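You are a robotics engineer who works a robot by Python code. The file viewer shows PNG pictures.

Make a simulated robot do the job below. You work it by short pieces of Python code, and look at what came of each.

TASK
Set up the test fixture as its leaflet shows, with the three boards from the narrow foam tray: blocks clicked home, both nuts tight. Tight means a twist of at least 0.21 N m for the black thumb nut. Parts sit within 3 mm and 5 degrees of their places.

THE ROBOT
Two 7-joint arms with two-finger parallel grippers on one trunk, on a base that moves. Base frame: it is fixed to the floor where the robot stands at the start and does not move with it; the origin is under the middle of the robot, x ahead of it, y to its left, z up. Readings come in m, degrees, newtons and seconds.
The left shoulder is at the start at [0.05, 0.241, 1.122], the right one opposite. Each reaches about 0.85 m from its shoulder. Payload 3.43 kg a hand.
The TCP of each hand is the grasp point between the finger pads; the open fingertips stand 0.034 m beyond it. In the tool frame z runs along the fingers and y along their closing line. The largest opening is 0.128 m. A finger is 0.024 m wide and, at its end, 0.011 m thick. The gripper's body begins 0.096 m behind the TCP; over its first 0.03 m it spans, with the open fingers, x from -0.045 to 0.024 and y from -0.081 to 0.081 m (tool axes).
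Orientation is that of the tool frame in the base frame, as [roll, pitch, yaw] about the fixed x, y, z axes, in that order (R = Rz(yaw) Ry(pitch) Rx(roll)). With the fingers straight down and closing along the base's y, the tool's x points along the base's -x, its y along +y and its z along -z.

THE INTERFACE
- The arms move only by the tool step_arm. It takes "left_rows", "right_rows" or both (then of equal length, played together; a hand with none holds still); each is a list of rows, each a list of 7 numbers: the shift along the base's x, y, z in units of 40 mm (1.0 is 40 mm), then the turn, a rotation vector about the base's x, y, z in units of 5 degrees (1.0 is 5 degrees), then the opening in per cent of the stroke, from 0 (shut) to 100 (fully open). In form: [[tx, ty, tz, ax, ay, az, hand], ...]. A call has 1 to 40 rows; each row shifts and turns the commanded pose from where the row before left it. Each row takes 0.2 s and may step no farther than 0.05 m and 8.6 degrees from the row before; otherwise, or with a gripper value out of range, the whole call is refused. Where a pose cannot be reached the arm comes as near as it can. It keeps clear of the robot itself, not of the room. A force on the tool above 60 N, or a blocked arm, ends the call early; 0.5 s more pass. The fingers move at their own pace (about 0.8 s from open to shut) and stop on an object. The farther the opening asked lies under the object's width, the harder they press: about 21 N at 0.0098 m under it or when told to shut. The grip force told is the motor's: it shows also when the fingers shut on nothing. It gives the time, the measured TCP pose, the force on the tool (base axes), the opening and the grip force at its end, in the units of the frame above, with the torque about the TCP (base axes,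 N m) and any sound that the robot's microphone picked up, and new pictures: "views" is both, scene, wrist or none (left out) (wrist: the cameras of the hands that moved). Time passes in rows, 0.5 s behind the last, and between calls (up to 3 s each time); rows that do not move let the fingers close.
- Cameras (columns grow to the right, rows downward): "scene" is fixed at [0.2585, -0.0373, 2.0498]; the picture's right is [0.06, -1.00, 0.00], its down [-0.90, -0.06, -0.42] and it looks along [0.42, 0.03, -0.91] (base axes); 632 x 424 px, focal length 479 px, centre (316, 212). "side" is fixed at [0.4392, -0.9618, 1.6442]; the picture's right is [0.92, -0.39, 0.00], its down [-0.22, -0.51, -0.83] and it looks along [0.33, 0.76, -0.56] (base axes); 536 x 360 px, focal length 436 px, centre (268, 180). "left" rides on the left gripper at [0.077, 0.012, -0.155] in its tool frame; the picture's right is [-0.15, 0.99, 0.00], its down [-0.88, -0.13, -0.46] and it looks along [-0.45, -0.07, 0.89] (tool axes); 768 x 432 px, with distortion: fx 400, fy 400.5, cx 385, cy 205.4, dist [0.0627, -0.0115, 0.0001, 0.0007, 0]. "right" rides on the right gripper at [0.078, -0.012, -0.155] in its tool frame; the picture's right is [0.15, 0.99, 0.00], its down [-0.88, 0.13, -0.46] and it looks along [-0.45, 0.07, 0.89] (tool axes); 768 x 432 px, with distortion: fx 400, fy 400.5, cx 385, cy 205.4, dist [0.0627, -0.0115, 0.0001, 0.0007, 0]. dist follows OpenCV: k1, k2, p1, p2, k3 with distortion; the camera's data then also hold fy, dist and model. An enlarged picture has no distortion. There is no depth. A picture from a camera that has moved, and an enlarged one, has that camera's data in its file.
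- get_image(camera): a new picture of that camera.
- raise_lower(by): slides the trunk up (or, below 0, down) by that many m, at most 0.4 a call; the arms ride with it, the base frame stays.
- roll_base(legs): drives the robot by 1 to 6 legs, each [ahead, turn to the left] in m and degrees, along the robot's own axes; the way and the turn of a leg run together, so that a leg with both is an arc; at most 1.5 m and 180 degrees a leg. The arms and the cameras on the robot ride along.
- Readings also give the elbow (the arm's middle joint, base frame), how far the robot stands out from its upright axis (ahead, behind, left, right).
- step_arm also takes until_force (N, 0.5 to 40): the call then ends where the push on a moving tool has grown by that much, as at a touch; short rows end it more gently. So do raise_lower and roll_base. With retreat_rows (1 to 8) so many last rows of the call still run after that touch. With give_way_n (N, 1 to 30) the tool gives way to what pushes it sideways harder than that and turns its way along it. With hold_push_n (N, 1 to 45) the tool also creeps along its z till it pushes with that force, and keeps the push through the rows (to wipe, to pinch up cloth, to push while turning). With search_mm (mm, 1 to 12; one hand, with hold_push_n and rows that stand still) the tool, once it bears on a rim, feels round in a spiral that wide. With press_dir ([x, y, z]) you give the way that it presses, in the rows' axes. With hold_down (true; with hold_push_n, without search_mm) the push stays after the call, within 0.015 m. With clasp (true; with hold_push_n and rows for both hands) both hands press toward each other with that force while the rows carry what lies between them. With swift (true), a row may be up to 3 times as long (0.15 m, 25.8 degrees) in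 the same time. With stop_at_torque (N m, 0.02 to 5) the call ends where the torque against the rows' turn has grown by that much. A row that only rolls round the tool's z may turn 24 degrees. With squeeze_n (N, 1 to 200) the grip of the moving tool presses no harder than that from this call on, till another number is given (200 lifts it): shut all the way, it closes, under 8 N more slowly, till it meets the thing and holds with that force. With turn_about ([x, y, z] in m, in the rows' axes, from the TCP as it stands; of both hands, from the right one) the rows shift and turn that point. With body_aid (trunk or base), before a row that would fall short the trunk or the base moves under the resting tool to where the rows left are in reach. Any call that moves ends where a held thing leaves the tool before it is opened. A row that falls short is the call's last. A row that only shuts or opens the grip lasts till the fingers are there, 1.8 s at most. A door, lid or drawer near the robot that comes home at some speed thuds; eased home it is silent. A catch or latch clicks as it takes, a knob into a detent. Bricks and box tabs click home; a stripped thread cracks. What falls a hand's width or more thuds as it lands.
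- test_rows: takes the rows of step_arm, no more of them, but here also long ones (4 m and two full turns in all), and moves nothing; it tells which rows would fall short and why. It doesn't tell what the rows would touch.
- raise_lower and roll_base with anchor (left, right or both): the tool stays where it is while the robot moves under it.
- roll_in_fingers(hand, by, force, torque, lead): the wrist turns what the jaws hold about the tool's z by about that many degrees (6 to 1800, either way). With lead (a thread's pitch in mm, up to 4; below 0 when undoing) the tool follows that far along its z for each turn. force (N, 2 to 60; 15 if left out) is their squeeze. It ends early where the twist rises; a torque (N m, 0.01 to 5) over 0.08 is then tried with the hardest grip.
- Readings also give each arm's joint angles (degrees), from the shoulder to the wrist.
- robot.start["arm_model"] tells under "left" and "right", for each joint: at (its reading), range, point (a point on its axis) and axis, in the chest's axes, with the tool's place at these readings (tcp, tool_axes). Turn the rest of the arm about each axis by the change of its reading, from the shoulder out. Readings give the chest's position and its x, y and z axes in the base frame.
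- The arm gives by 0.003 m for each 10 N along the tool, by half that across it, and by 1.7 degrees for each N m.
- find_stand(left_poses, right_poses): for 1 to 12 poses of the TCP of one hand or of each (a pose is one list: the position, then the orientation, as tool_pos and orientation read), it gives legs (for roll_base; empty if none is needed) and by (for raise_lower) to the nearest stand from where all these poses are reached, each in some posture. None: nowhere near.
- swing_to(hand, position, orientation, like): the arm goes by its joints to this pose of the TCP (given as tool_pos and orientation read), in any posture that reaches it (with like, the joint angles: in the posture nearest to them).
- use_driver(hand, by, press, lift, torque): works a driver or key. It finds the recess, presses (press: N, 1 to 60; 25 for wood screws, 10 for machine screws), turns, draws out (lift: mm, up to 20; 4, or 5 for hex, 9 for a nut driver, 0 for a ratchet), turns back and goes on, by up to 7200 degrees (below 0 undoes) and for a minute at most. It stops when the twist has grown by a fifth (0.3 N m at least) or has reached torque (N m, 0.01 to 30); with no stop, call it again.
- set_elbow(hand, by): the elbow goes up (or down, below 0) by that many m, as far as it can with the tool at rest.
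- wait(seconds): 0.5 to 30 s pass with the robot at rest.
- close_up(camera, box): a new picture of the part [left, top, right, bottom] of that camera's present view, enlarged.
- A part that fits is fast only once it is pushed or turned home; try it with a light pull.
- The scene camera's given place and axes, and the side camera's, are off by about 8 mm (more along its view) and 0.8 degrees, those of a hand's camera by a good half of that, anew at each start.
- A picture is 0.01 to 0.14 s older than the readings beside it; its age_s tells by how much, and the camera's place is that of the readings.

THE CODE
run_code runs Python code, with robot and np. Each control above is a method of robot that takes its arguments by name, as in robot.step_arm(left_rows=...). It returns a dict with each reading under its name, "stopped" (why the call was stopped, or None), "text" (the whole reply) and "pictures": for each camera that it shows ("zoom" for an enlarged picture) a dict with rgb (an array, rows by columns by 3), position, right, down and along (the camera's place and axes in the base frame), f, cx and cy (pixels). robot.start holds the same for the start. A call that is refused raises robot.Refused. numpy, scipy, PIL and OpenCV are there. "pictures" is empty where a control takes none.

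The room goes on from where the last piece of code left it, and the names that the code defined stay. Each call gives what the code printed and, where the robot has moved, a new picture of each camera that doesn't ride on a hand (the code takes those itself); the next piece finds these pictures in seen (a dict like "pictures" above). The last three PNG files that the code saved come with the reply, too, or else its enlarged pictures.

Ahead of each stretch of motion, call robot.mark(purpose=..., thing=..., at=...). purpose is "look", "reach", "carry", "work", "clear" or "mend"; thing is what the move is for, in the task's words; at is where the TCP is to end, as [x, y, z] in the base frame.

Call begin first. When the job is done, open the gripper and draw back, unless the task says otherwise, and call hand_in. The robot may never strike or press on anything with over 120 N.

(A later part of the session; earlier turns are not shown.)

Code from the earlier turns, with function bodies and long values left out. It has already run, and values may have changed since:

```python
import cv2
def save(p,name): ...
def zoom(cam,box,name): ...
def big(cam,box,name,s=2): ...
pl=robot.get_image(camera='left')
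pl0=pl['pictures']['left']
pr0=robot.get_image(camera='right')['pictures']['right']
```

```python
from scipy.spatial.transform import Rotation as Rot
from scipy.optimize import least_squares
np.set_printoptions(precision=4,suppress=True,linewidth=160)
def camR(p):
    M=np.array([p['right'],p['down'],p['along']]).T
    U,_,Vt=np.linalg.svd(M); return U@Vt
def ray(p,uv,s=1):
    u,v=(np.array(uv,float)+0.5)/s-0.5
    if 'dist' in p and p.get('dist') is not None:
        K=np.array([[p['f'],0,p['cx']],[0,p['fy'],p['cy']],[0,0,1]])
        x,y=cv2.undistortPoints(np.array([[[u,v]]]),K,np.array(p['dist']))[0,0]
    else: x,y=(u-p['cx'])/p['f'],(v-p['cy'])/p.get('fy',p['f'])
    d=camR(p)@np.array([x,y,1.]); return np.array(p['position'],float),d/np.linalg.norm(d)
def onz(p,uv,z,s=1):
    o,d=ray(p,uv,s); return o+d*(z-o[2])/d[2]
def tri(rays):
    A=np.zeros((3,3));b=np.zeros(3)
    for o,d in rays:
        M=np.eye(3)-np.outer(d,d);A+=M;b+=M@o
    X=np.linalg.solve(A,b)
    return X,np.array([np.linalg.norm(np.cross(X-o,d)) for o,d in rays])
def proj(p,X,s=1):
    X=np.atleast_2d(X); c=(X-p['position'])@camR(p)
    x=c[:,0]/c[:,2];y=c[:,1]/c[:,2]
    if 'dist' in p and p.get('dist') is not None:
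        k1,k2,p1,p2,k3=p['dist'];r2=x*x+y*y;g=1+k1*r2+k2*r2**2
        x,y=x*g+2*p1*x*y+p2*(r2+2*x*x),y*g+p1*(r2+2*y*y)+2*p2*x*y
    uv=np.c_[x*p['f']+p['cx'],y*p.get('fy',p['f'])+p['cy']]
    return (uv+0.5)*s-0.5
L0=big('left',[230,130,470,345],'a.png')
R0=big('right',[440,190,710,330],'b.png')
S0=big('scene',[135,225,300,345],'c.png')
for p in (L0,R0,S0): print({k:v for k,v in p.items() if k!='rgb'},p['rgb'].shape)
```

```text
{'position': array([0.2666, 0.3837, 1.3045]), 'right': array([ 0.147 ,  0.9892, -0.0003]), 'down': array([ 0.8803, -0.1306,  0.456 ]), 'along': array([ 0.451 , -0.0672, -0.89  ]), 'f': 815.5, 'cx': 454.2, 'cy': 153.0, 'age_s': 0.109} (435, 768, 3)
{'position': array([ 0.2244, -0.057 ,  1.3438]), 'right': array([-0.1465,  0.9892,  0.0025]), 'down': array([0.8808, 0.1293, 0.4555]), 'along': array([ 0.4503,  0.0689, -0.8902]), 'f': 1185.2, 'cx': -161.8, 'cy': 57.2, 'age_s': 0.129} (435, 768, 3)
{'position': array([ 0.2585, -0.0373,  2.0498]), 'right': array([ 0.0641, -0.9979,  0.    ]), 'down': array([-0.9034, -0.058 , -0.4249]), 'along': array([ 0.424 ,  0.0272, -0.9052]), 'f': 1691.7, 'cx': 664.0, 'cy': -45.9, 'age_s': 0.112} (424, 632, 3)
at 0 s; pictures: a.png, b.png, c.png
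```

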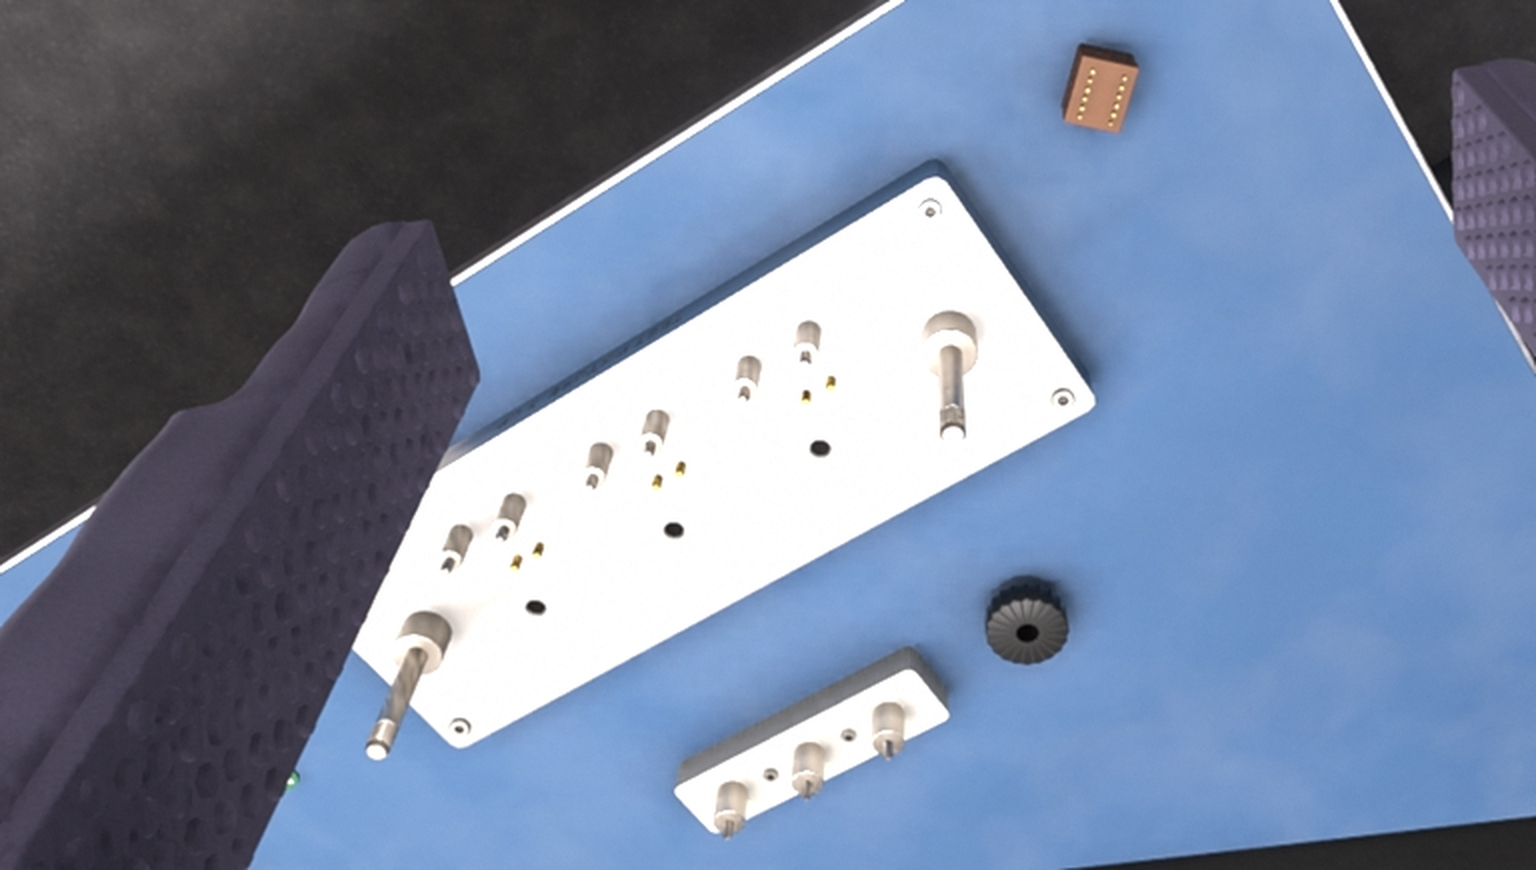

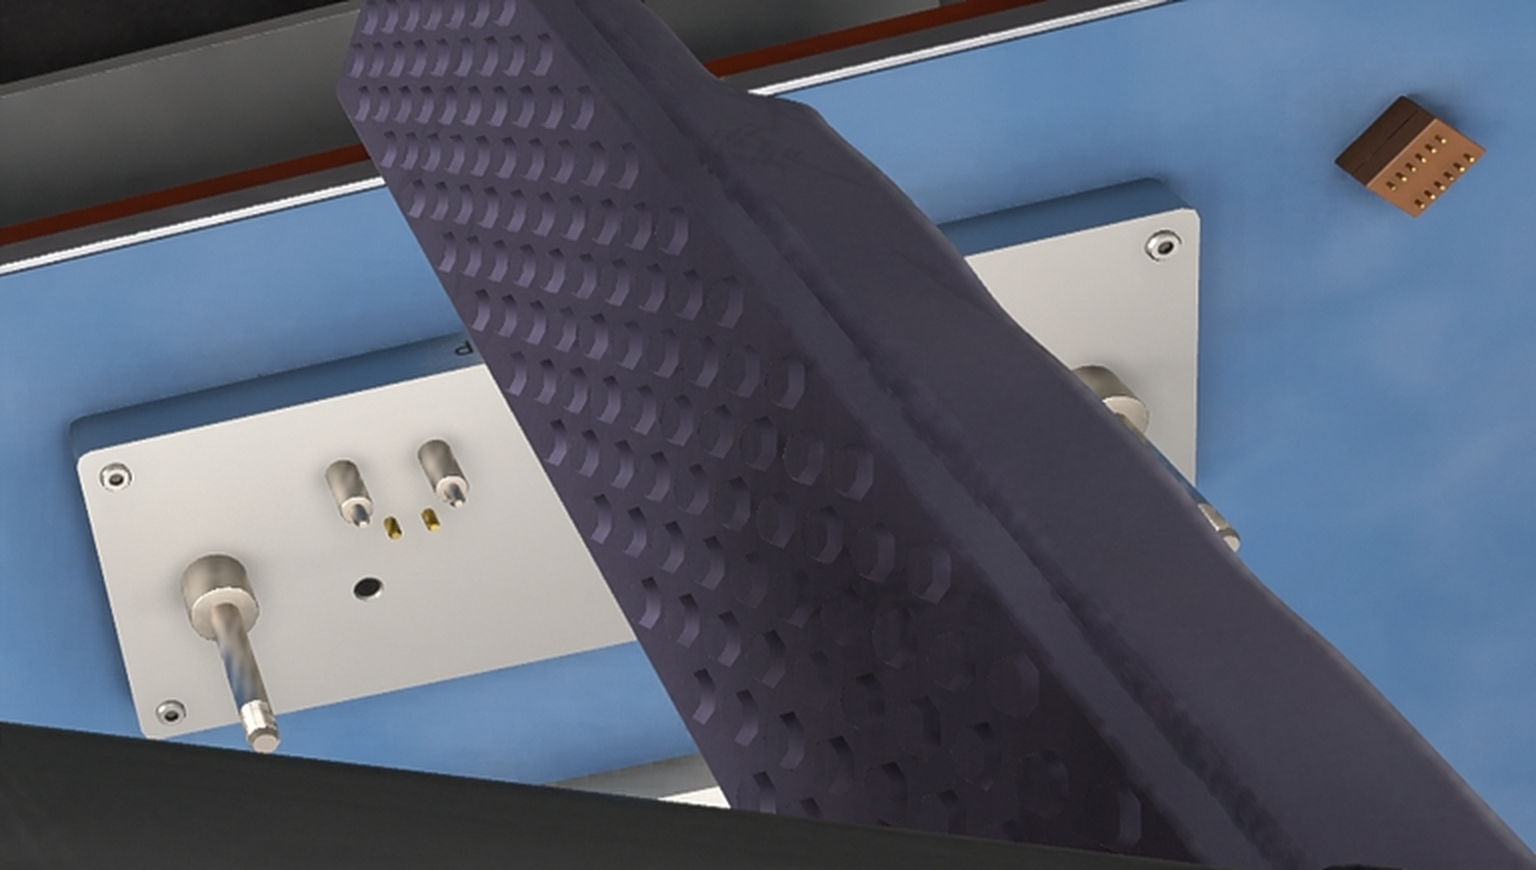

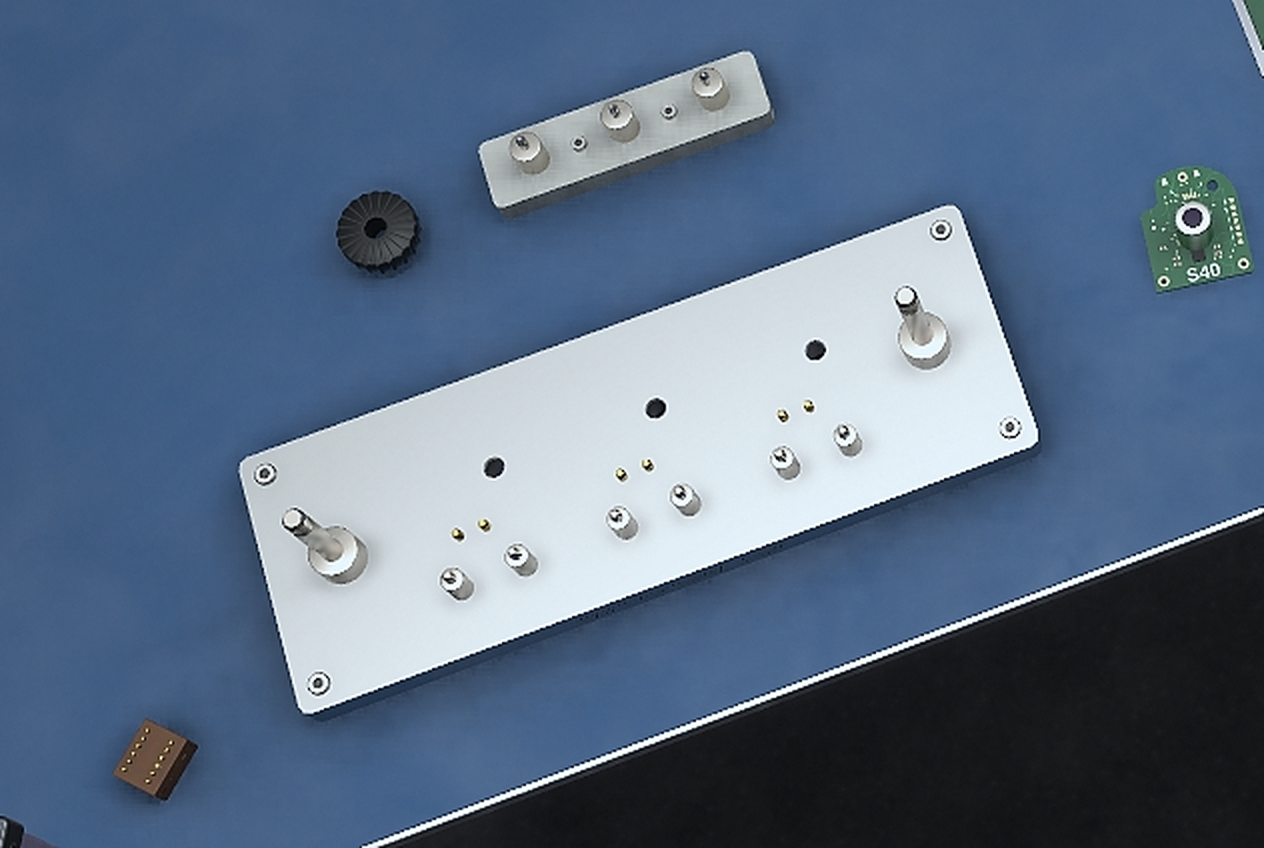

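```python
def cu(cam,box): 
    p=robot.close_up(camera=cam,box=box)['pictures']['zoom']; p['cam']=cam; return p
D0=cu('side',[110,150,200,220]); Sb=cu('scene',[380,65,490,155]); Db=cu('side',[375,205,495,295]); Dk=cu('side',[185,195,265,250]); St=cu('scene',[150,148,250,215])
L0['cam']='left';R0['cam']='right';S0['cam']='scene'
obs={
'FL':[(S0,(318,683)),(D0,(190,276)),(L0,(930,210)),(R0,(1165,246))],
'BL':[(S0,(264,473)),(D0,(404,178)),(L0,(1063,399))],
'FR':[(S0,(1010,427)),(D0,(674,608)),(R0,(116,478))],
'BR':[(S0,(940,229)),(D0,(894,487)),(L0,(459,728)),(R0,(171,714))],
'h1':[(S0,(494,467)),(D0,(471,302)),(L0,(820,448))],
'h2':[(S0,(656,408)),(D0,(586,376)),(L0,(674,530))],
'h3':[(S0,(815,350)),(D0,(704,454)),(L0,(536,607)),(R0,(368,588))],
'sL':[(S0,(294,520)),(D0,(299,88)),(L0,(953,432))],
'sR':[(S0,(906,297)),(D0,(723,354)),(L0,(377,751)),(R0,(264,743))],
'n1':[(S0,(375,228)),(D0,(707,157)),(L0,(1027,632))],
'k1':[(S0,(578,143)),(D0,(868,239)),(L0,(848,735))],
'k2':[(S0,(668,111)),(D0,(937,279)),(L0,(771,775))],
'bar1':[(Sb,(282,365)),(Db,(213,123))],
'bar2':[(Sb,(911,167)),(Db,(838,431))],
'n2':[(Sb,(847,628)),(Db,(355,579))],
'snap':[(Sb,(563,58)),(Db,(745,260))],
}
for k,v in obs.items(): print(k,*tri([ray(p,uv,2) for p,uv in v]))
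cams=['scene','side','left','right']; names=list(obs)
def corr(p,c):
    q=dict(p);R=Rot.from_rotvec(c[3:]).as_matrix()@camR(p)
    q['position']=p['position']+c[:3];q['right'],q['down'],q['along']=R.T;return q
def res(x):
    C=x[:24].reshape(4,6);X=x[24:].reshape(-1,3);r=[]
    for i,k in enumerate(names):
        for p,uv in obs[k]:
            r+=list((proj(corr(p,C[cams.index(p['cam'])]),X[i],2)[0]-uv)/1.0)
    for i in range(4):
        s=1 if i<2 else .55
        r+=list(C[i,:3]/(.006*s))+list(C[i,3:]/np.radians(.55*s))
    return np.array(r)
x0=np.r_[np.zeros(24),np.concatenate([tri([ray(p,uv,2) for p,uv in obs[k]])[0] for k in names])]
sol=least_squares(res,x0);C0=sol.x[:24].reshape(4,6);X0=dict(zip(names,sol.x[24:].reshape(-1,3)))
print(C0[:,:3],np.degrees(C0[:,3:]),np.sqrt(np.mean(sol.fun**2)))
for k in X0: print(k,X0[k])
Sk=big('scene',[285,215,375,280],'a.png'); Sk['cam']='scene'
Dt=big('side',[195,125,265,175],'b.png'); Dt['cam']='side'
```

```text
FL [0.4769 0.3534 0.8325] [0.0251 0.009  0.0072 0.0114]
BL [0.5554 0.3859 0.8334] [0.0211 0.0126 0.0108]
FR [0.5839 0.1083 0.8396] [0.0233 0.0102 0.0142]
BR [0.6623 0.1481 0.8307] [0.0243 0.0134 0.0059 0.0096]
h1 [0.563  0.3018 0.8326] [0.0212 0.0134 0.0105]
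h2 [0.5891 0.2452 0.8324] [0.0211 0.0138 0.0102]
h3 [0.6124 0.1903 0.8292] [0.0245 0.0127 0.0061 0.01  ]
sL [0.5252 0.3514 0.8942] [0.0198 0.0121 0.0103]
sR [0.6164 0.1484 0.8921] [0.0226 0.0128 0.0055 0.0091]
n1 [0.6534 0.3631 0.8308] [0.0208 0.0129 0.0103]
k1 [0.6918 0.2908 0.8313] [0.0211 0.0138 0.0099]
k2 [0.7068 0.2581 0.8316] [0.0212 0.0142 0.0098]
bar1 [ 1.1616 -0.2227  0.8744] [0.0201 0.0201]
bar2 [ 1.2519 -0.4265  0.8746] [0.0223 0.0223]
n2 [ 1.0856 -0.4031  0.8534] [0.0213 0.0213]
snap [ 1.3226 -0.3236  0.8385] [0.0224 0.0224]
[[-0.0029  0.0014  0.005 ]
 [ 0.002  -0.0026 -0.0008]
 [-0.005  -0.0036  0.0026]
 [ 0.0052  0.004  -0.0039]] [[ 0.5653  1.4379 -0.4226]
 [ 0.0074 -0.0968  0.1449]
 [-0.125  -0.065  -0.4966]
 [-0.2248 -0.2906  0.2229]] 0.5244508871998343
FL [0.4686 0.3534 0.8348]
BL [0.5435 0.3869 0.8349]
FR [0.5753 0.1139 0.8361]
BR [0.6501 0.1473 0.8364]
h1 [0.5505 0.3027 0.8343]
h2 [0.576  0.246  0.8343]
h3 [0.6011 0.1895 0.8345]
sL [0.5136 0.3526 0.8959]
sR [0.6049 0.1478 0.8971]
n1 [0.6406 0.3628 0.833 ]
k1 [0.6782 0.2902 0.8337]
k2 [0.6929 0.2576 0.8339]
bar1 [ 1.1497 -0.2193  0.8596]
bar2 [ 1.2372 -0.4249  0.8606]
n2 [ 1.0735 -0.4001  0.8373]
snap [ 1.3077 -0.3217  0.8243]
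at 0 s; pictures: a.png, b.png
```

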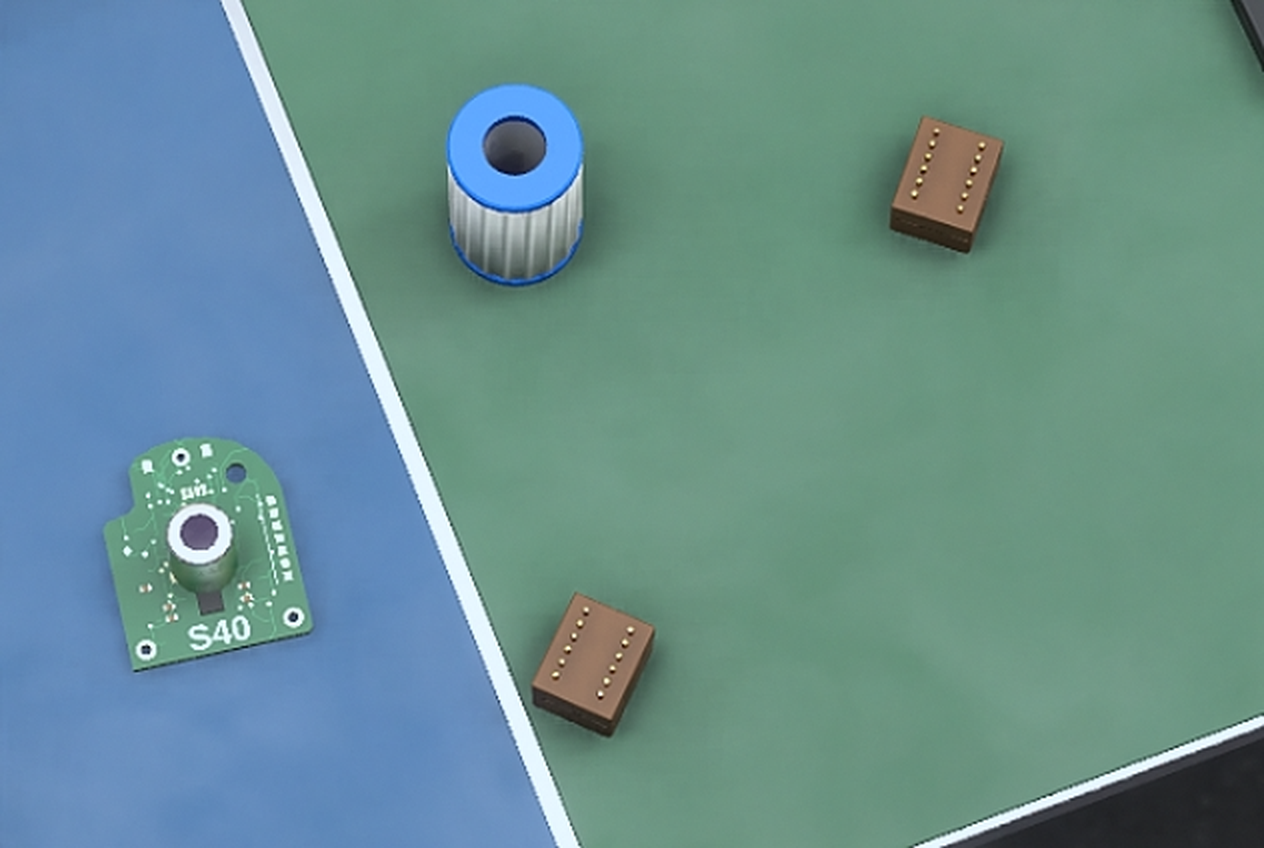

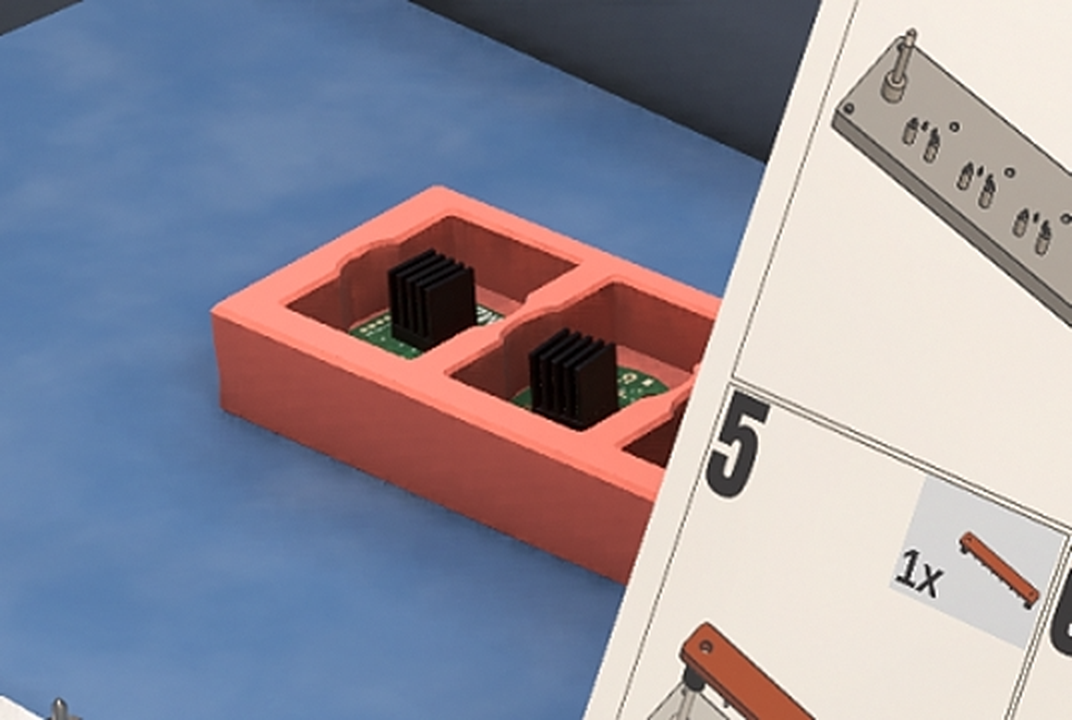

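```python
CC=dict(zip(cams,C0))
def cp(p): return corr(p,CC[p['cam']])
def T(*a,s=2): 
    return tri([ray(cp(p),uv,s) for p,uv in a])
d=X0['sR']-X0['sL']; th=np.arctan2(d[0],-d[1]); print('theta',np.degrees(th),np.linalg.norm(d))
O=(X0['sR']+X0['sL'])/2; O[2]=0
U=np.array([np.sin(th),-np.cos(th),0]);V=np.array([np.cos(th),np.sin(th),0]);Z=np.array([0,0,1.])
def uvz(X): return np.array([(X-O)@U,(X-O)@V,X[2]])
def W(u,v,z): return O+u*U+v*V+z*Z
print(O)
for k in X0: print(k,uvz(X0[k]))
def show(n,*a,s=2):
    X,e=T(*a,s=s);print(n,X,uvz(X),e.max().round(4));return X
show('post1a tip',(S0,(450,578)),(D0,(317,270)),(L0,(805,361)))
show('post1b tip',(S0,(514,554)),(D0,(360,299)),(L0,(743,398)))
show('post3a tip',(S0,(781,455)),(D0,(545,424)),(L0,(501,537)),(R0,(459,503)))
show('post3b tip',(S0,(844,431)),(D0,(592,455)),(L0,(446,569)),(R0,(363,523)))
show('g3a',(S0,(782,414)),(D0,(612,444)),(L0,(537,554)),(R0,(434,528)))
show('g3b',(S0,(808,405)),(D0,(631,457)),(L0,(515,567)),(R0,(395,535)))
show('g1a',(S0,(457,533)),(D0,(383,293)),(L0,(830,387)))
show('g1b',(S0,(483,523)),(D0,(402,304)),(L0,(806,401)))
show('pin1 tip',(S0,(519,140)),(D0,(827,162)),(L0,(888,756)))
show('pin2 tip',(S0,(613,107)),(D0,(895,202)),(L0,(807,795)))
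show('pin3 tip',(S0,(703,75)),(D0,(967,242)),(L0,(728,835)))
show('pin1 sh',(S0,(526,148)),(D0,(829,184)),(L0,(888,741)))
show('blkA c1',(S0,(114,772)),(D0,(44,234)),(L0,(1081,55)),(R0,(1435,115)))
show('blkA c2',(S0,(147,718)),(D0,(122,204)),(L0,(1119,132)),(R0,(1415,218)))
for n,a,b in [('B',(577,593),(293,477)),('B',(655,624),(293,529)),('B',(612,720),(183,531)),('B',(533,688),(190,478)),('C',(922,117),(873,537)),('C',(1003,141),(883,591)),('C',(973,230),(776,598)),('C',(890,205),(772,543)),('filter',(515,146),(629,219))]:
    show(n,(Sk,a),(Dk,b))
show('tray FL top',(St,(245,708)),(Dt,(212,311)))
show('tray FL bot',(St,(285,762)),(Dt,(221,408)))
show('tray BL top',(St,(131,401)),(Dt,(438,185)))
show('hs1',(St,(294,511)),(Dt,(388,269)))
show('hs2',(St,(556,457)),(Dt,(529,351)))
sc=dict(robot.start['pictures']['scene']);sc['cam']='scene';sd=dict(robot.start['pictures']['side']);sd['cam']='side'
show('leaf TL',(sc,(231,119)),(sd,(257,102)),s=1)
show('leaf TR',(sc,(386,65)),(sd,(378,143)),s=1)
show('leaf BL',(sc,(265,215)),(sd,(228,191)),s=1)
show('leaf BR',(sc,(399,163)),(sd,(338,248)),s=1)
show('table FL',(sc,(126,366)),(sd,(86,174)),s=1)
show('table BL',(sc,(87,177)),(sd,(210,121)),s=1)
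show('glass top',(Sb,(537,601)),(Db,(84,256)))
print(uvz(np.array([0,0,0.])))
big('side',[0,150,300,360],'a.png');big('scene',[60,250,330,424],'b.png')
```

```text
theta 24.046053431096446 0.22418600950995052
[0.5592 0.2502 0.    ]
FL [-0.1312 -0.0408  0.8348]
BL [-0.1312  0.0414  0.8349]
FR [ 0.131  -0.0409  0.8361]
BR [0.131  0.041  0.8364]
h1 [-0.0515  0.0134  0.8343]
h2 [0.0106 0.0136 0.8343]
h3 [0.0725 0.0135 0.8345]
sL [-0.1121  0.      0.8959]
sR [0.1121 0.     0.8971]
n1 [-0.0697  0.1202  0.833 ]
k1 [0.0119 0.125  0.8337]
k2 [0.0477 0.1251 0.8339]
bar1 [0.6693 0.3479 0.8596]
bar2 [0.8927 0.344  0.8606]
n2 [0.8033 0.2046 0.8373]
snap [0.8273 0.4505 0.8243]
post1a tip [0.5052 0.307  0.8552] [-0.0739 -0.0262  0.8552] 0.0008
post1b tip [0.5151 0.285  0.8553] [-0.0498 -0.0261  0.8553] 0.0007
post3a tip [0.5558 0.1938 0.8555] [ 0.0501 -0.0261  0.8555] 0.0005
post3b tip [0.5657 0.1719 0.8556] [ 0.0741 -0.026   0.8556] 0.0004
g3a [0.575 0.198 0.84 ] [ 0.0541 -0.0069  0.84  ] 0.0004
g3b [0.579  0.1888 0.8399] [ 0.0641 -0.007   0.8399] 0.0003
g1a [0.5245 0.3111 0.8394] [-0.0698 -0.0069  0.8394] 0.0002
g1b [0.5288 0.3022 0.8392] [-0.0599 -0.0066  0.8392] 0.0003
pin1 tip [0.6708 0.307  0.8557] [-0.0064  0.125   0.8557] 0.0003
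pin2 tip [0.6855 0.274  0.8554] [0.0297 0.125  0.8554] 0.0007
pin3 tip [0.7003 0.2413 0.8556] [0.0656 0.1253 0.8556] 0.0005
pin1 sh [0.6706 0.3065 0.8476] [-0.006   0.1247  0.8476] 0.0004
blkA c1 [0.4295 0.4127 0.8271] [-0.2013 -0.0523  0.8271] 0.0111
blkA c2 [0.4537 0.4148 0.83  ] [-0.1933 -0.0293  0.83  ] 0.0004
B [ 0.6524 -0.0256  0.832 ] [ 0.2899 -0.0273  0.832 ] 0.0003
B [ 0.6472 -0.0418  0.8317] [ 0.3025 -0.0386  0.8317] 0.0007
B [ 0.6257 -0.034   0.8325] [ 0.2866 -0.0551  0.8325] 0.0002
B [ 0.6317 -0.0177  0.8324] [ 0.2741 -0.043   0.8324] 0.0003
C [ 0.761  -0.0933  0.8325] [0.3959 0.0443 0.8325] 0.0001
C [ 0.7565 -0.1105  0.8327] [0.4098 0.0332 0.8327] 0.0002
C [ 0.7351 -0.1046  0.8337] [0.3957 0.0161 0.8337] 0.0003
C [ 0.7404 -0.0871  0.8329] [0.3819 0.028  0.8329] 0.0
filter [ 0.7369 -0.0085  0.8648] [0.3087 0.0568 0.8648] 0.0001
tray FL top [0.7885 0.4174 0.8471] [-0.0593  0.2775  0.8471] 0.0002
tray FL bot [0.7884 0.4166 0.8187] [-0.0586  0.2771  0.8187] 0.0001
tray BL top [0.8621 0.4562 0.8488] [-0.0648  0.3605  0.8488] 0.0001
hs1 [0.8349 0.4135 0.8515] [-0.0368  0.3183  0.8515] 0.0004
hs2 [0.8527 0.3571 0.852 ] [0.0219 0.3116 0.852 ] 0.0011
leaf TL [0.9117 0.2186 1.0858] [0.1725 0.309  1.0858] 0.0034
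leaf TR [ 1.0986 -0.156   1.0874] [0.5907 0.327  1.0874] 0.0009
leaf BL [0.7777 0.1509 0.8236] [0.1797 0.1591 0.8236] 0.0012
leaf BR [ 0.9644 -0.2255  0.8259] [0.5995 0.1762 0.8259] 0.0006
table FL [0.3578 0.4598 0.8098] [-0.2735 -0.0985  0.8098] 0.0006
table BL [0.8782 0.6902 0.811 ] [-0.2718  0.4706  0.811 ] 0.0006
glass top [ 1.0406 -0.2902  0.8928] [0.6897 0.2194 0.8928] 0.0006
[ 0.0006 -0.6126  0.    ]
at 0 s; pictures: a.png, b.png
```

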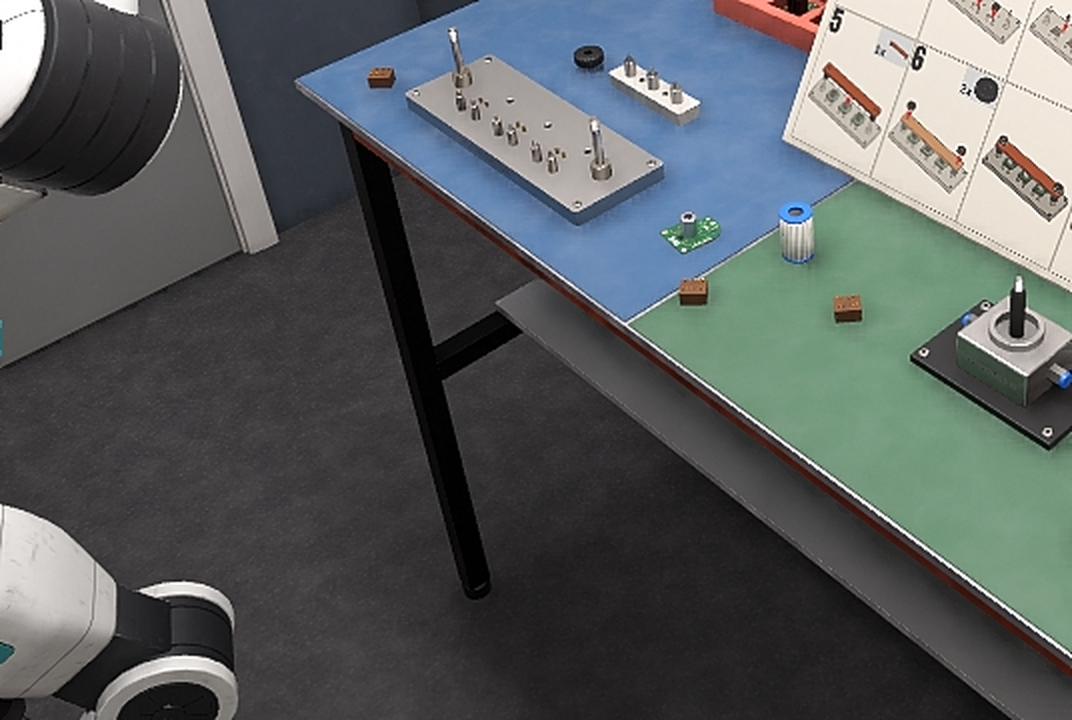

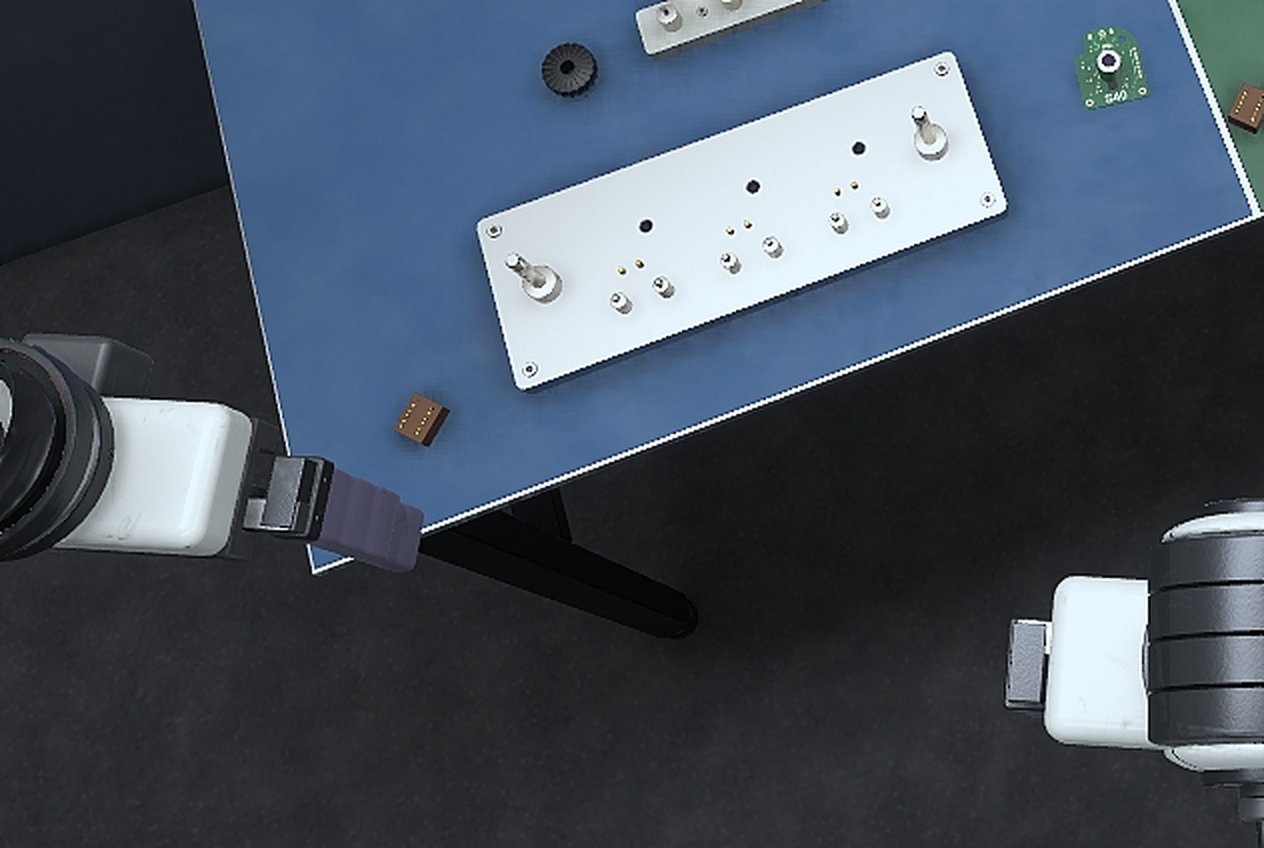

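```python
Da=cu('side',[0,150,300,360]);Sa=cu('scene',[60,250,330,424])
show('leg foot',(Sa,(683,620)),(Da,(478,590)))
print(uvz(onz(cp(Sa),(683,620),0,2)),uvz(onz(cp(Da),(478,590),0,2)))
pr0['cam']='right';pl0['cam']='left'
X,e=tri([ray(cp(Da),(497,300),2),ray(cp(pr0),(601,163))]);print('shelf',X,uvz(X),e)
X,e=tri([ray(cp(Da),(478,590),2),ray(cp(pr0),(533,86)),ray(cp(pl0),(419,46))]);print('foot',X,uvz(X),e)
print('right foot',uvz(onz(cp(sc),(541,243),0)))
for z in (0.1,0.2,0.3,0.4): print(z,onz(cp(Da),(170,510),z,2),onz(cp(Da),(160,650),z,2))
big('side',[0,0,200,360],'a.png');big('scene',[230,330,560,424],'b.png')
def ori(yaw): return [180,0,180+yaw]
print(robot.find_stand(left_poses=[list(W(-0.03,0.32,0.87))+ori(24),list(W(0.09,0.32,0.87))+ori(24),list(W(0,0,0.87))+ori(24),list(W(-0.2,-0.04,0.86))+ori(70)])['text'])
print(robot.find_stand(left_poses=[list(W(0.78,0.346,0.88))+ori(-66)],right_poses=[list(W(0.80,0.2,0.86))+ori(24)])['text'])
```

```text
leg foot [0.408  0.447  0.0022] [-0.2414 -0.0579  0.0022] 0.0022
[-0.2423 -0.0597  0.    ] [-0.2427 -0.055   0.    ]
shelf [0.5099 0.5157 0.4185] [-0.2626  0.0632  0.4185] [0.0016 0.0016]
foot [ 0.411   0.4586 -0.0099] [-0.2507 -0.0504 -0.0099] [0.0012 0.005  0.0039]
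right foot [ 1.334  -0.0511  0.    ]
0.1 [0.0604 0.651  0.1   ] [0.0473 0.424  0.1   ]
0.2 [0.0851 0.5463 0.2   ] [0.0728 0.334  0.2   ]
0.3 [0.1098 0.4417 0.3   ] [0.0983 0.2441 0.3   ]
0.4 [0.1344 0.337  0.4   ] [0.1239 0.1541 0.4   ]
legs: [[0.0, -21.8], [0.4039, 0.0], [0.0, 6.8]]
by: 0.1
legs: None
by: None
at 0 s; pictures: scene, side, a.png, b.png
```

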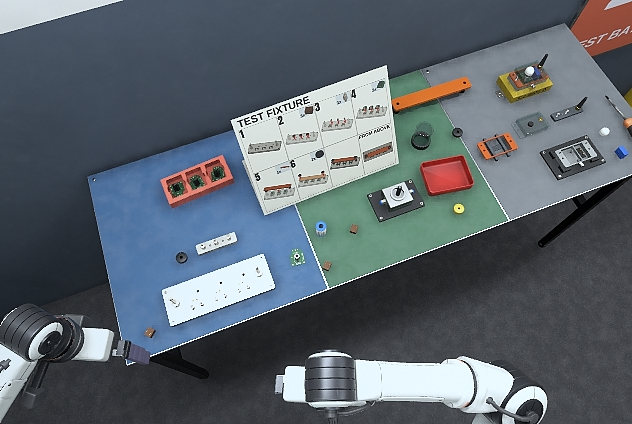

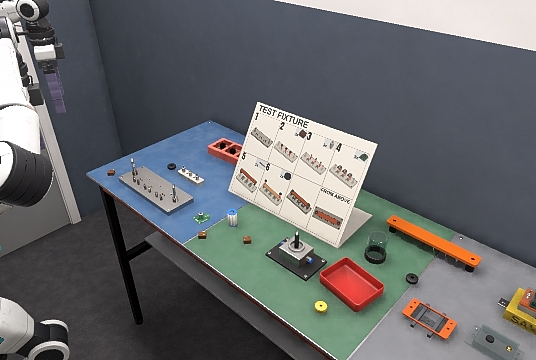

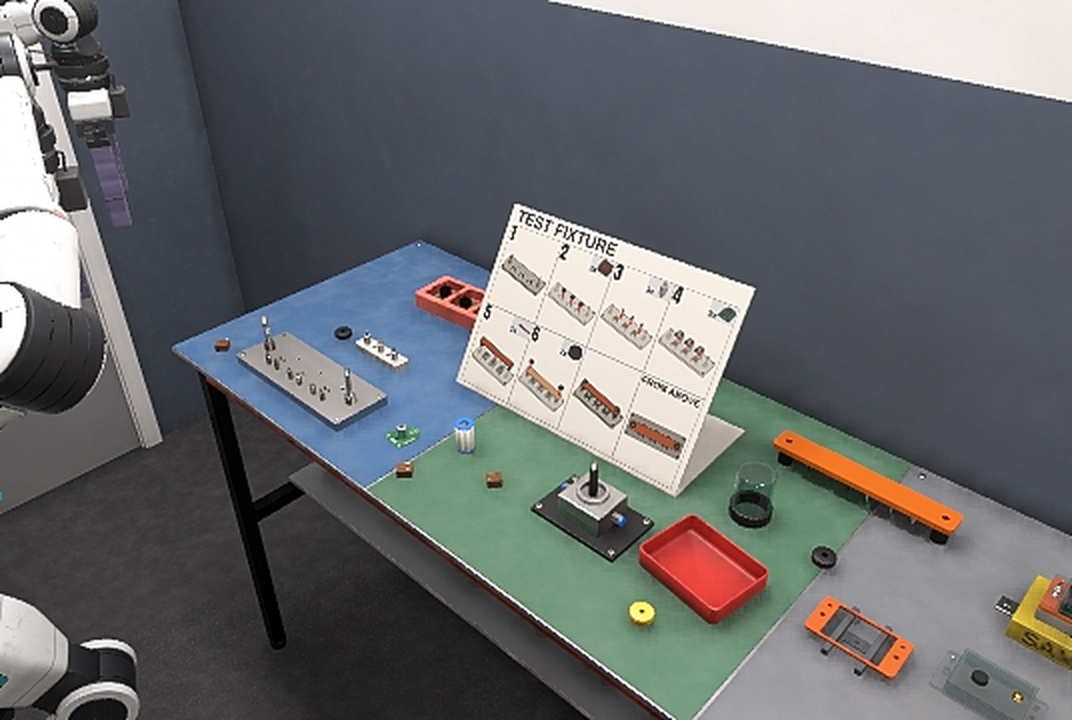

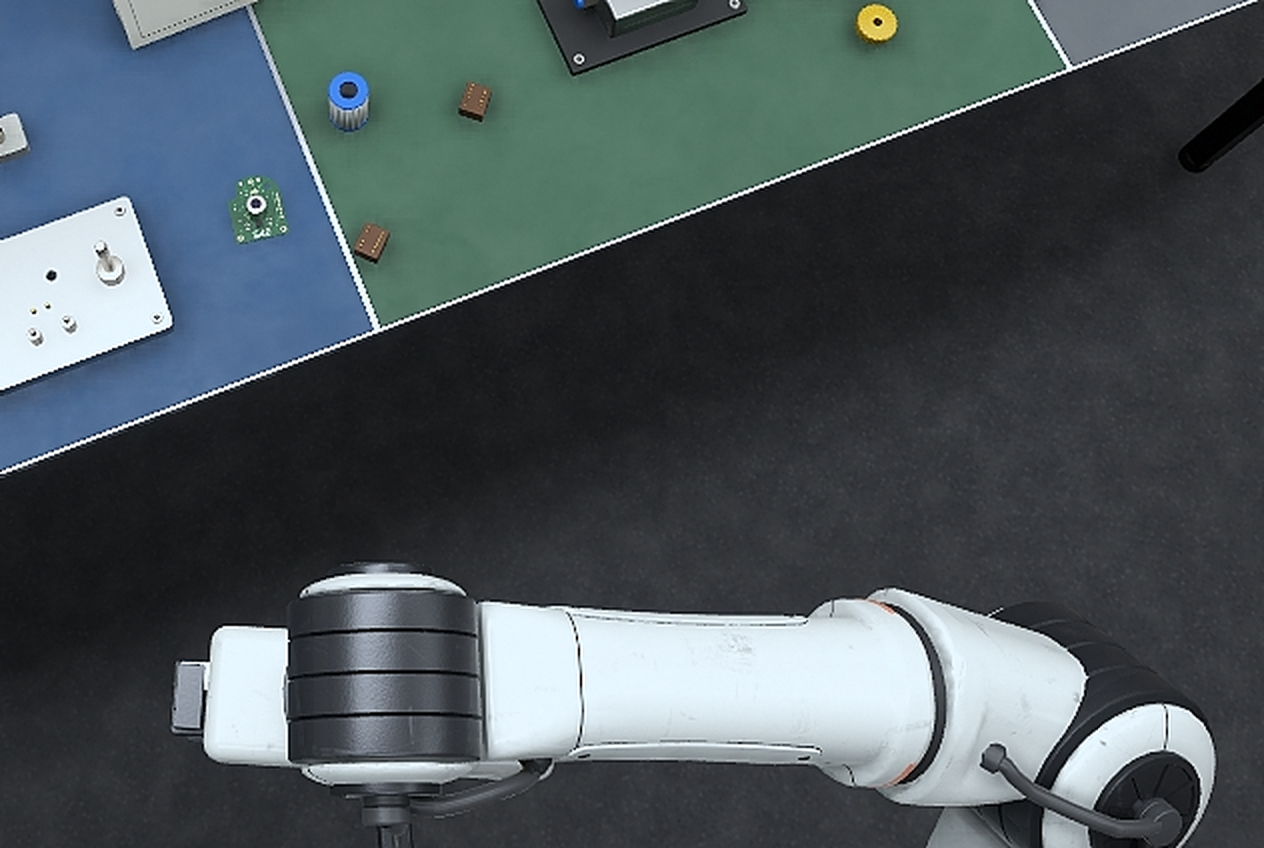

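```python
AM=robot.start['arm_model']
def fk(h,q,full=False):
    m=AM[h];R=np.eye(3);t=np.zeros(3);pts=[]
    for i in range(7):
        a=np.array(m['axis'][i]);a=a/np.linalg.norm(a);p=np.array(m['point'][i])
        pts.append(R@p+t)
        Ri=cv2.Rodrigues(a*np.radians(q[i]-m['at'][i]))[0]
        t=R@(p-Ri@p)+t;R=R@Ri
    P=R@np.array(m['tcp'])+t;Rt=R@np.array(m['tool_axes']).T
    return (P,Rt,pts) if full else (P,Rt)
def Rz(a): return Rot.from_euler('z',a,degrees=True).as_matrix()
def Rdown(yaw): return Rz(yaw)@np.diag([-1.,1,-1])
def ik(h,P,R,q0,base=(0,0,0),zc=1.122,w=0.002):
    Rb=Rz(base[2]);Pc=Rb.T@(P-np.array([base[0],base[1],zc]));Rc=Rb.T@R
    rg=np.array(AM[h]['range']);mid=rg.mean(1);half=(rg[:,1]-rg[:,0])/2
    def f(q):
        p,r=fk(h,q);return np.r_[(p-Pc)*10,cv2.Rodrigues(r@Rc.T)[0].ravel()*2,w*((q-mid)/half)**3]
    s=least_squares(f,np.clip(q0,rg[:,0]+1,rg[:,1]-1),bounds=(rg[:,0],rg[:,1]),x_scale=50,max_nfev=60)
    return s.x,np.linalg.norm(s.fun[:6])/10
TH=np.degrees(th)
for px in [(0,297),(35,325),(68,345),(0,250)]:
    o,d=ray(cp(sd),px);print(px,o+d*(0-o[1])/d[1])
qL=np.array(robot.start['left_joint angles']);qR=np.array(robot.start['right_joint angles'])
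keys={'A':(W(-.2,-.04,.857),TH+42),'fix':(W(0,0,.87),TH),'fixhi':(W(-.06,0,.95),TH),'B':(W(.288,-.041,.857),TH+45),'C':(W(.396,.03,.857),TH+50),'pin':(W(.03,.125,.87),TH),'b1':(W(-.03,.325,.87),TH),'b3':(W(.09,.325,.87),TH),'b3hi':(W(.09,.325,.93),TH)}
np.set_printoptions(precision=4)
for base in [(0.27,0,0),(0.32,-0.06,-5),(0.36,-0.12,-10),(0.375,-0.15,-15)]:
    print(base,uvz(np.array([base[0],base[1],0])),'Lsh',uvz(np.array([base[0],base[1],0])+Rz(base[2])@np.array([.05,.241,0])))
    for k,(P,y) in keys.items():
        q,e=ik('left',P,Rdown(y),qL,base);q2,e2=ik('left',P,Rdown(y),np.array([80,50,-90,80,90,-90,0]),base);q3,e3=ik('right',P,Rdown(y),qR,base)
        print('  ',k,q.round(),round(e,3),'|',q2.round(),round(e2,3),'| R',q3.round(),round(e3,3))
p=robot.get_image(camera='left')['pictures']['left'];print(p['position'],p['right'])
```

```text
(0, 297) [0.1109 0.     0.7745]
(35, 325) [0.1563 0.     0.6409]
(68, 345) [0.2128 0.     0.5209]
(0, 250) [0.1552 0.     0.9201]
(0.27, 0, 0) [ 0.1106 -0.3661  0.    ] Lsh [-0.0891 -0.2222  0.    ]
   A [ 37. 129. -67. 144.  94. -53.  86.] 0.008 | [ 110.  128. -110.  144.   81.  -98.   84.] 0.008 | R [  66.  -23.  -90.   86. -114.   65. -138.] 0.158
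   fix [-34. 133.  21. 141.  99. -51.  93.] 0.0 | [ 86.  71. -90. 141.  86. -89.  95.] 0.0 | R [  86.  -23.  -90.   77.  -95.   83. -104.] 0.034
   fixhi [ -1. 110.  12. 143. 110. -80.  77.] 0.0 | [  97.   85.  -80.  143.  104. -100.   83.] 0.0 | R [ 104.  -23.  -90.   79.  -77.   72. -103.] 0.072
   B [-66. 147.  62. 125.  97. -47. 155.] 0.104 | [ 81.   9. -86. 101.  82. -94. 160.] 0.0 | R [  81.   20.  -86.  110.  -98.   94. -160.] 0.0
   C [-66. 147.  60. 115.  99. -38. 150.] 0.173 | [ 87.  -9. -91.  60.  87. -88. 143.] 0.0 | R [ 101.   25. -110.  101.  -90.   73. -172.] 0.037
   pin [-45. 138.  28. 114. 113. -54.  70.] 0.0 | [ 93.  60. -97. 114.  90. -86.  77.] 0.0 | R [  87.  -23.  -90.   58.  -94.   78. -123.] 0.055
   b1 [-66. 144.  31.  59. 133. -67.  28.] 0.0 | [ 85.  47. -83.  59.  85. -91.  36.] 0.0 | R [  83.  -23.  -90.   45. -100.   52. -135.] 0.181
   b3 [-66. 147.  41.  69. 123. -60.  45.] 0.037 | [ 87.  29. -86.  47.  86. -90.  42.] 0.0 | R [  85.  -23.  -90.   34.  -96.   61. -146.] 0.132
   b3hi [-66. 147.  51.  63. 119. -73.  44.] 0.026 | [ 92.  28. -83.  46.  86. -97.  41.] 0.0 | R [  92.  -23.  -90.   35.  -90.   64. -146.] 0.131
(0.32, -0.06, -5) [ 0.1858 -0.3449  0.    ] Lsh [-0.0006 -0.1841  0.    ]
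   A [ 48. 147. -90. 139.  97. -49.  61.] 0.003 | [ 48. 147. -90. 139.  97. -49.  61.] 0.003 | R [  32.  -23.  -90.   92. -147.   65. -147.] 0.219
   fix [-12. 147. -22. 144. 122. -30.  55.] 0.027 | [ 148.  107. -147.  144.   88. -103.   75.] 0.027 | R [  80.  -23.  -90.   86. -100.   73. -100.] 0.095
   fixhi [ 47. 130. -45. 144. 116. -76.  49.] 0.015 | [ 47. 131. -45. 144. 117. -75.  49.] 0.015 | R [103. -23. -90.  87. -80.  58. -99.] 0.135
   B [-66. 147.  61. 131.  95. -57. 166.] 0.042 | [  69.   24.  -76.  124.   76. -105.  169.] 0.0 | R [  90.    3.  -95.  106.  -92.   85. -151.] 0.0
   C [-66. 147.  60. 117. 100. -49. 156.] 0.096 | [ 101.   10. -108.   92.  100.  -74.  158.] 0.0 | R [  94.   13. -100.   97.  -90.   80. -172.] 0.017
   pin [-20. 117.   4. 126. 101. -61.  68.] 0.0 | [ 86.  85. -89. 126.  88. -88.  71.] 0.0 | R [  83.  -23.  -90.   70.  -99.   67. -116.] 0.109
   b1 [-49. 129.  14.  74. 130. -62.  25.] 0.0 | [ 85.  69. -86.  74.  88. -89.  35.] 0.0 | R [  79.  -23.  -90.   56. -105.   46. -128.] 0.23
   b3 [-63. 135.  38.  72. 120. -68.  41.] 0.0 | [ 83.  54. -82.  72.  86. -91.  47.] 0.0 | R [  83.  -23.  -90.   48.  -99.   54. -137.] 0.17
   b3hi [-49. 147.  15.  71. 143. -65.  31.] 0.0 | [  86.   53.  -76.   71.   84. -100.   46.] 0.0 | R [  91.  -23.  -90.   48.  -92.   56. -137.] 0.169
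(0.36, -0.12, -10) [ 0.2569 -0.3328  0.    ] Lsh [ 0.0852 -0.1564  0.    ]
   A [  13.  147. -104.  126.  164.  -20.  -11.] 0.005 | [  13.  147. -104.  126.  164.  -20.  -11.] 0.005 | R [   5.  -23.  -92.   89. -164.   59. -162.] 0.264
   fix [  9. 147. -62. 144. 125. -29.  23.] 0.031 | [ 120.  137. -109.  144.   86. -110.   46.] 0.031 | R [  67.  -23.  -90.   91. -114.   67. -101.] 0.156
   fixhi [ 85. 147. -71. 144. 106. -96.  33.] 0.003 | [ 85. 147. -71. 144. 106. -96.  33.] 0.003 | R [ 97. -23. -90.  93. -86.  49. -97.] 0.2
   B [-56. 147.  50. 140.  97. -55. 172.] 0.012 | [  51.   37.  -60.  142.   73. -115.  172.] 0.003 | R [  94.  -14.  -98.   97.  -87.   81. -148.] 0.0
   C [-66. 147.  59. 120.  99. -59. 164.] 0.029 | [ 79.  31. -83. 115.  82. -95. 167.] 0.0 | R [  91.   -2.  -96.   89.  -90.   84. -172.] 0.004
   pin [ -34.   60.   47.  132.   76. -112.   53.] 0.0 | [ 90. 109. -93. 132.  88. -87.  57.] 0.0 | R [  76.  -23.  -90.   78. -107.   59. -113.] 0.167
   b1 [-28. 101.  13.  79. 103. -77.  26.] 0.0 | [ 89.  86. -92.  79.  90. -87.  27.] 0.0 | R [  73.  -23.  -90.   65. -111.   40. -124.] 0.289
   b3 [-44. 121.  17.  84. 118. -64.  37.] 0.0 | [ 87.  74. -89.  84.  89. -88.  43.] 0.0 | R [  79.  -23.  -90.   59. -105.   47. -131.] 0.22
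   b3hi [-35. 122.  17.  83. 119. -72.  37.] 0.0 | [ 90.  74. -82.  83.  89. -98.  43.] 0.0 | R [  88.  -23.  -90.   59.  -96.   48. -130.] 0.219
(0.375, -0.15, -15) [ 0.2904 -0.3313  0.    ] Lsh [ 0.1347 -0.1407  0.    ]
   A [  21.  147. -116.  117.  164.  -26.  -16.] 0.006 | [  21.  147. -116.  117.  164.  -26.  -16.] 0.006 | R [  -5.  -23.  -94.   86. -164.   55. -172.] 0.284
   fix [ 65. 147. -90. 144.  96. -68.  34.] 0.023 | [ 65. 147. -90. 144.  96. -68.  34.] 0.023 | R [  45.  -23.  -90.   95. -134.   70. -108.] 0.19
   fixhi [ 100.  147.  -75.  137.  100. -115.   30.] 0.028 | [ 100.  147.  -75.  137.  100. -115.   30.] 0.028 | R [ 84. -23. -90.  97. -98.  48. -97.] 0.242
   B [-48. 147.  38. 144. 101. -49. 172.] 0.027 | [  47.   46.  -55.  144.   79. -115.  172.] 0.027 | R [  81.  -23.  -90.   90.  -99.   93. -151.] 0.002
   C [-60. 147.  51. 126. 100. -59. 170.] 0.0 | [ 74.  43. -79. 126.  81. -97. 170.] 0.0 | R [  91.  -12.  -96.   83.  -90.   84. -172.] 0.007
   pin [ 53. 127. -74. 132.  97. -65.  45.] 0.0 | [ 84. 124. -90. 132.  89. -84.  46.] 0.0 | R [  67.  -23.  -90.   83. -115.   55. -114.] 0.206
   b1 [ -17.   73.   36.   80.   70. -104.   18.] 0.0 | [ 88.  98. -91.  80.  91. -87.  21.] 0.0 | R [  66.  -23.  -90.   71. -118.   38. -124.] 0.331
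   b3 [-22. 100.   9.  88. 101. -77.  38.] 0.0 | [ 89.  87. -92.  88.  90. -87.  39.] 0.0 | R [  74.  -23.  -90.   65. -109.   43. -129.] 0.259
   b3hi [-13. 101.  10.  87. 101. -87.  38.] 0.0 | [ 98.  87. -91.  87.  90. -97.  39.] 0.0 | R [  85.  -23.  -90.   66.  -99.   44. -128.] 0.259
[0.2666 0.3837 1.3045] [ 0.147   0.9892 -0.0003]
at 0 s; pictures: none, as the robot has not moved
```

```python
FL0a=big('left',[180,165,340,255],'a.png');FL0b=big('left',[470,130,630,220],'b.png')
FR0a=cu('right',[150,105,310,195]);FR0b=cu('right',[450,145,610,235])
LA=big('left',[368,116,496,188],'c.png');LA['cam']='left';FL0a['cam']=FL0b['cam']='left'
LP0=cu('left',[290,200,418,272]);LP1=cu('left',[235,235,363,307])
```

```text
at 0 s; pictures: a.png, b.png, c.png
```

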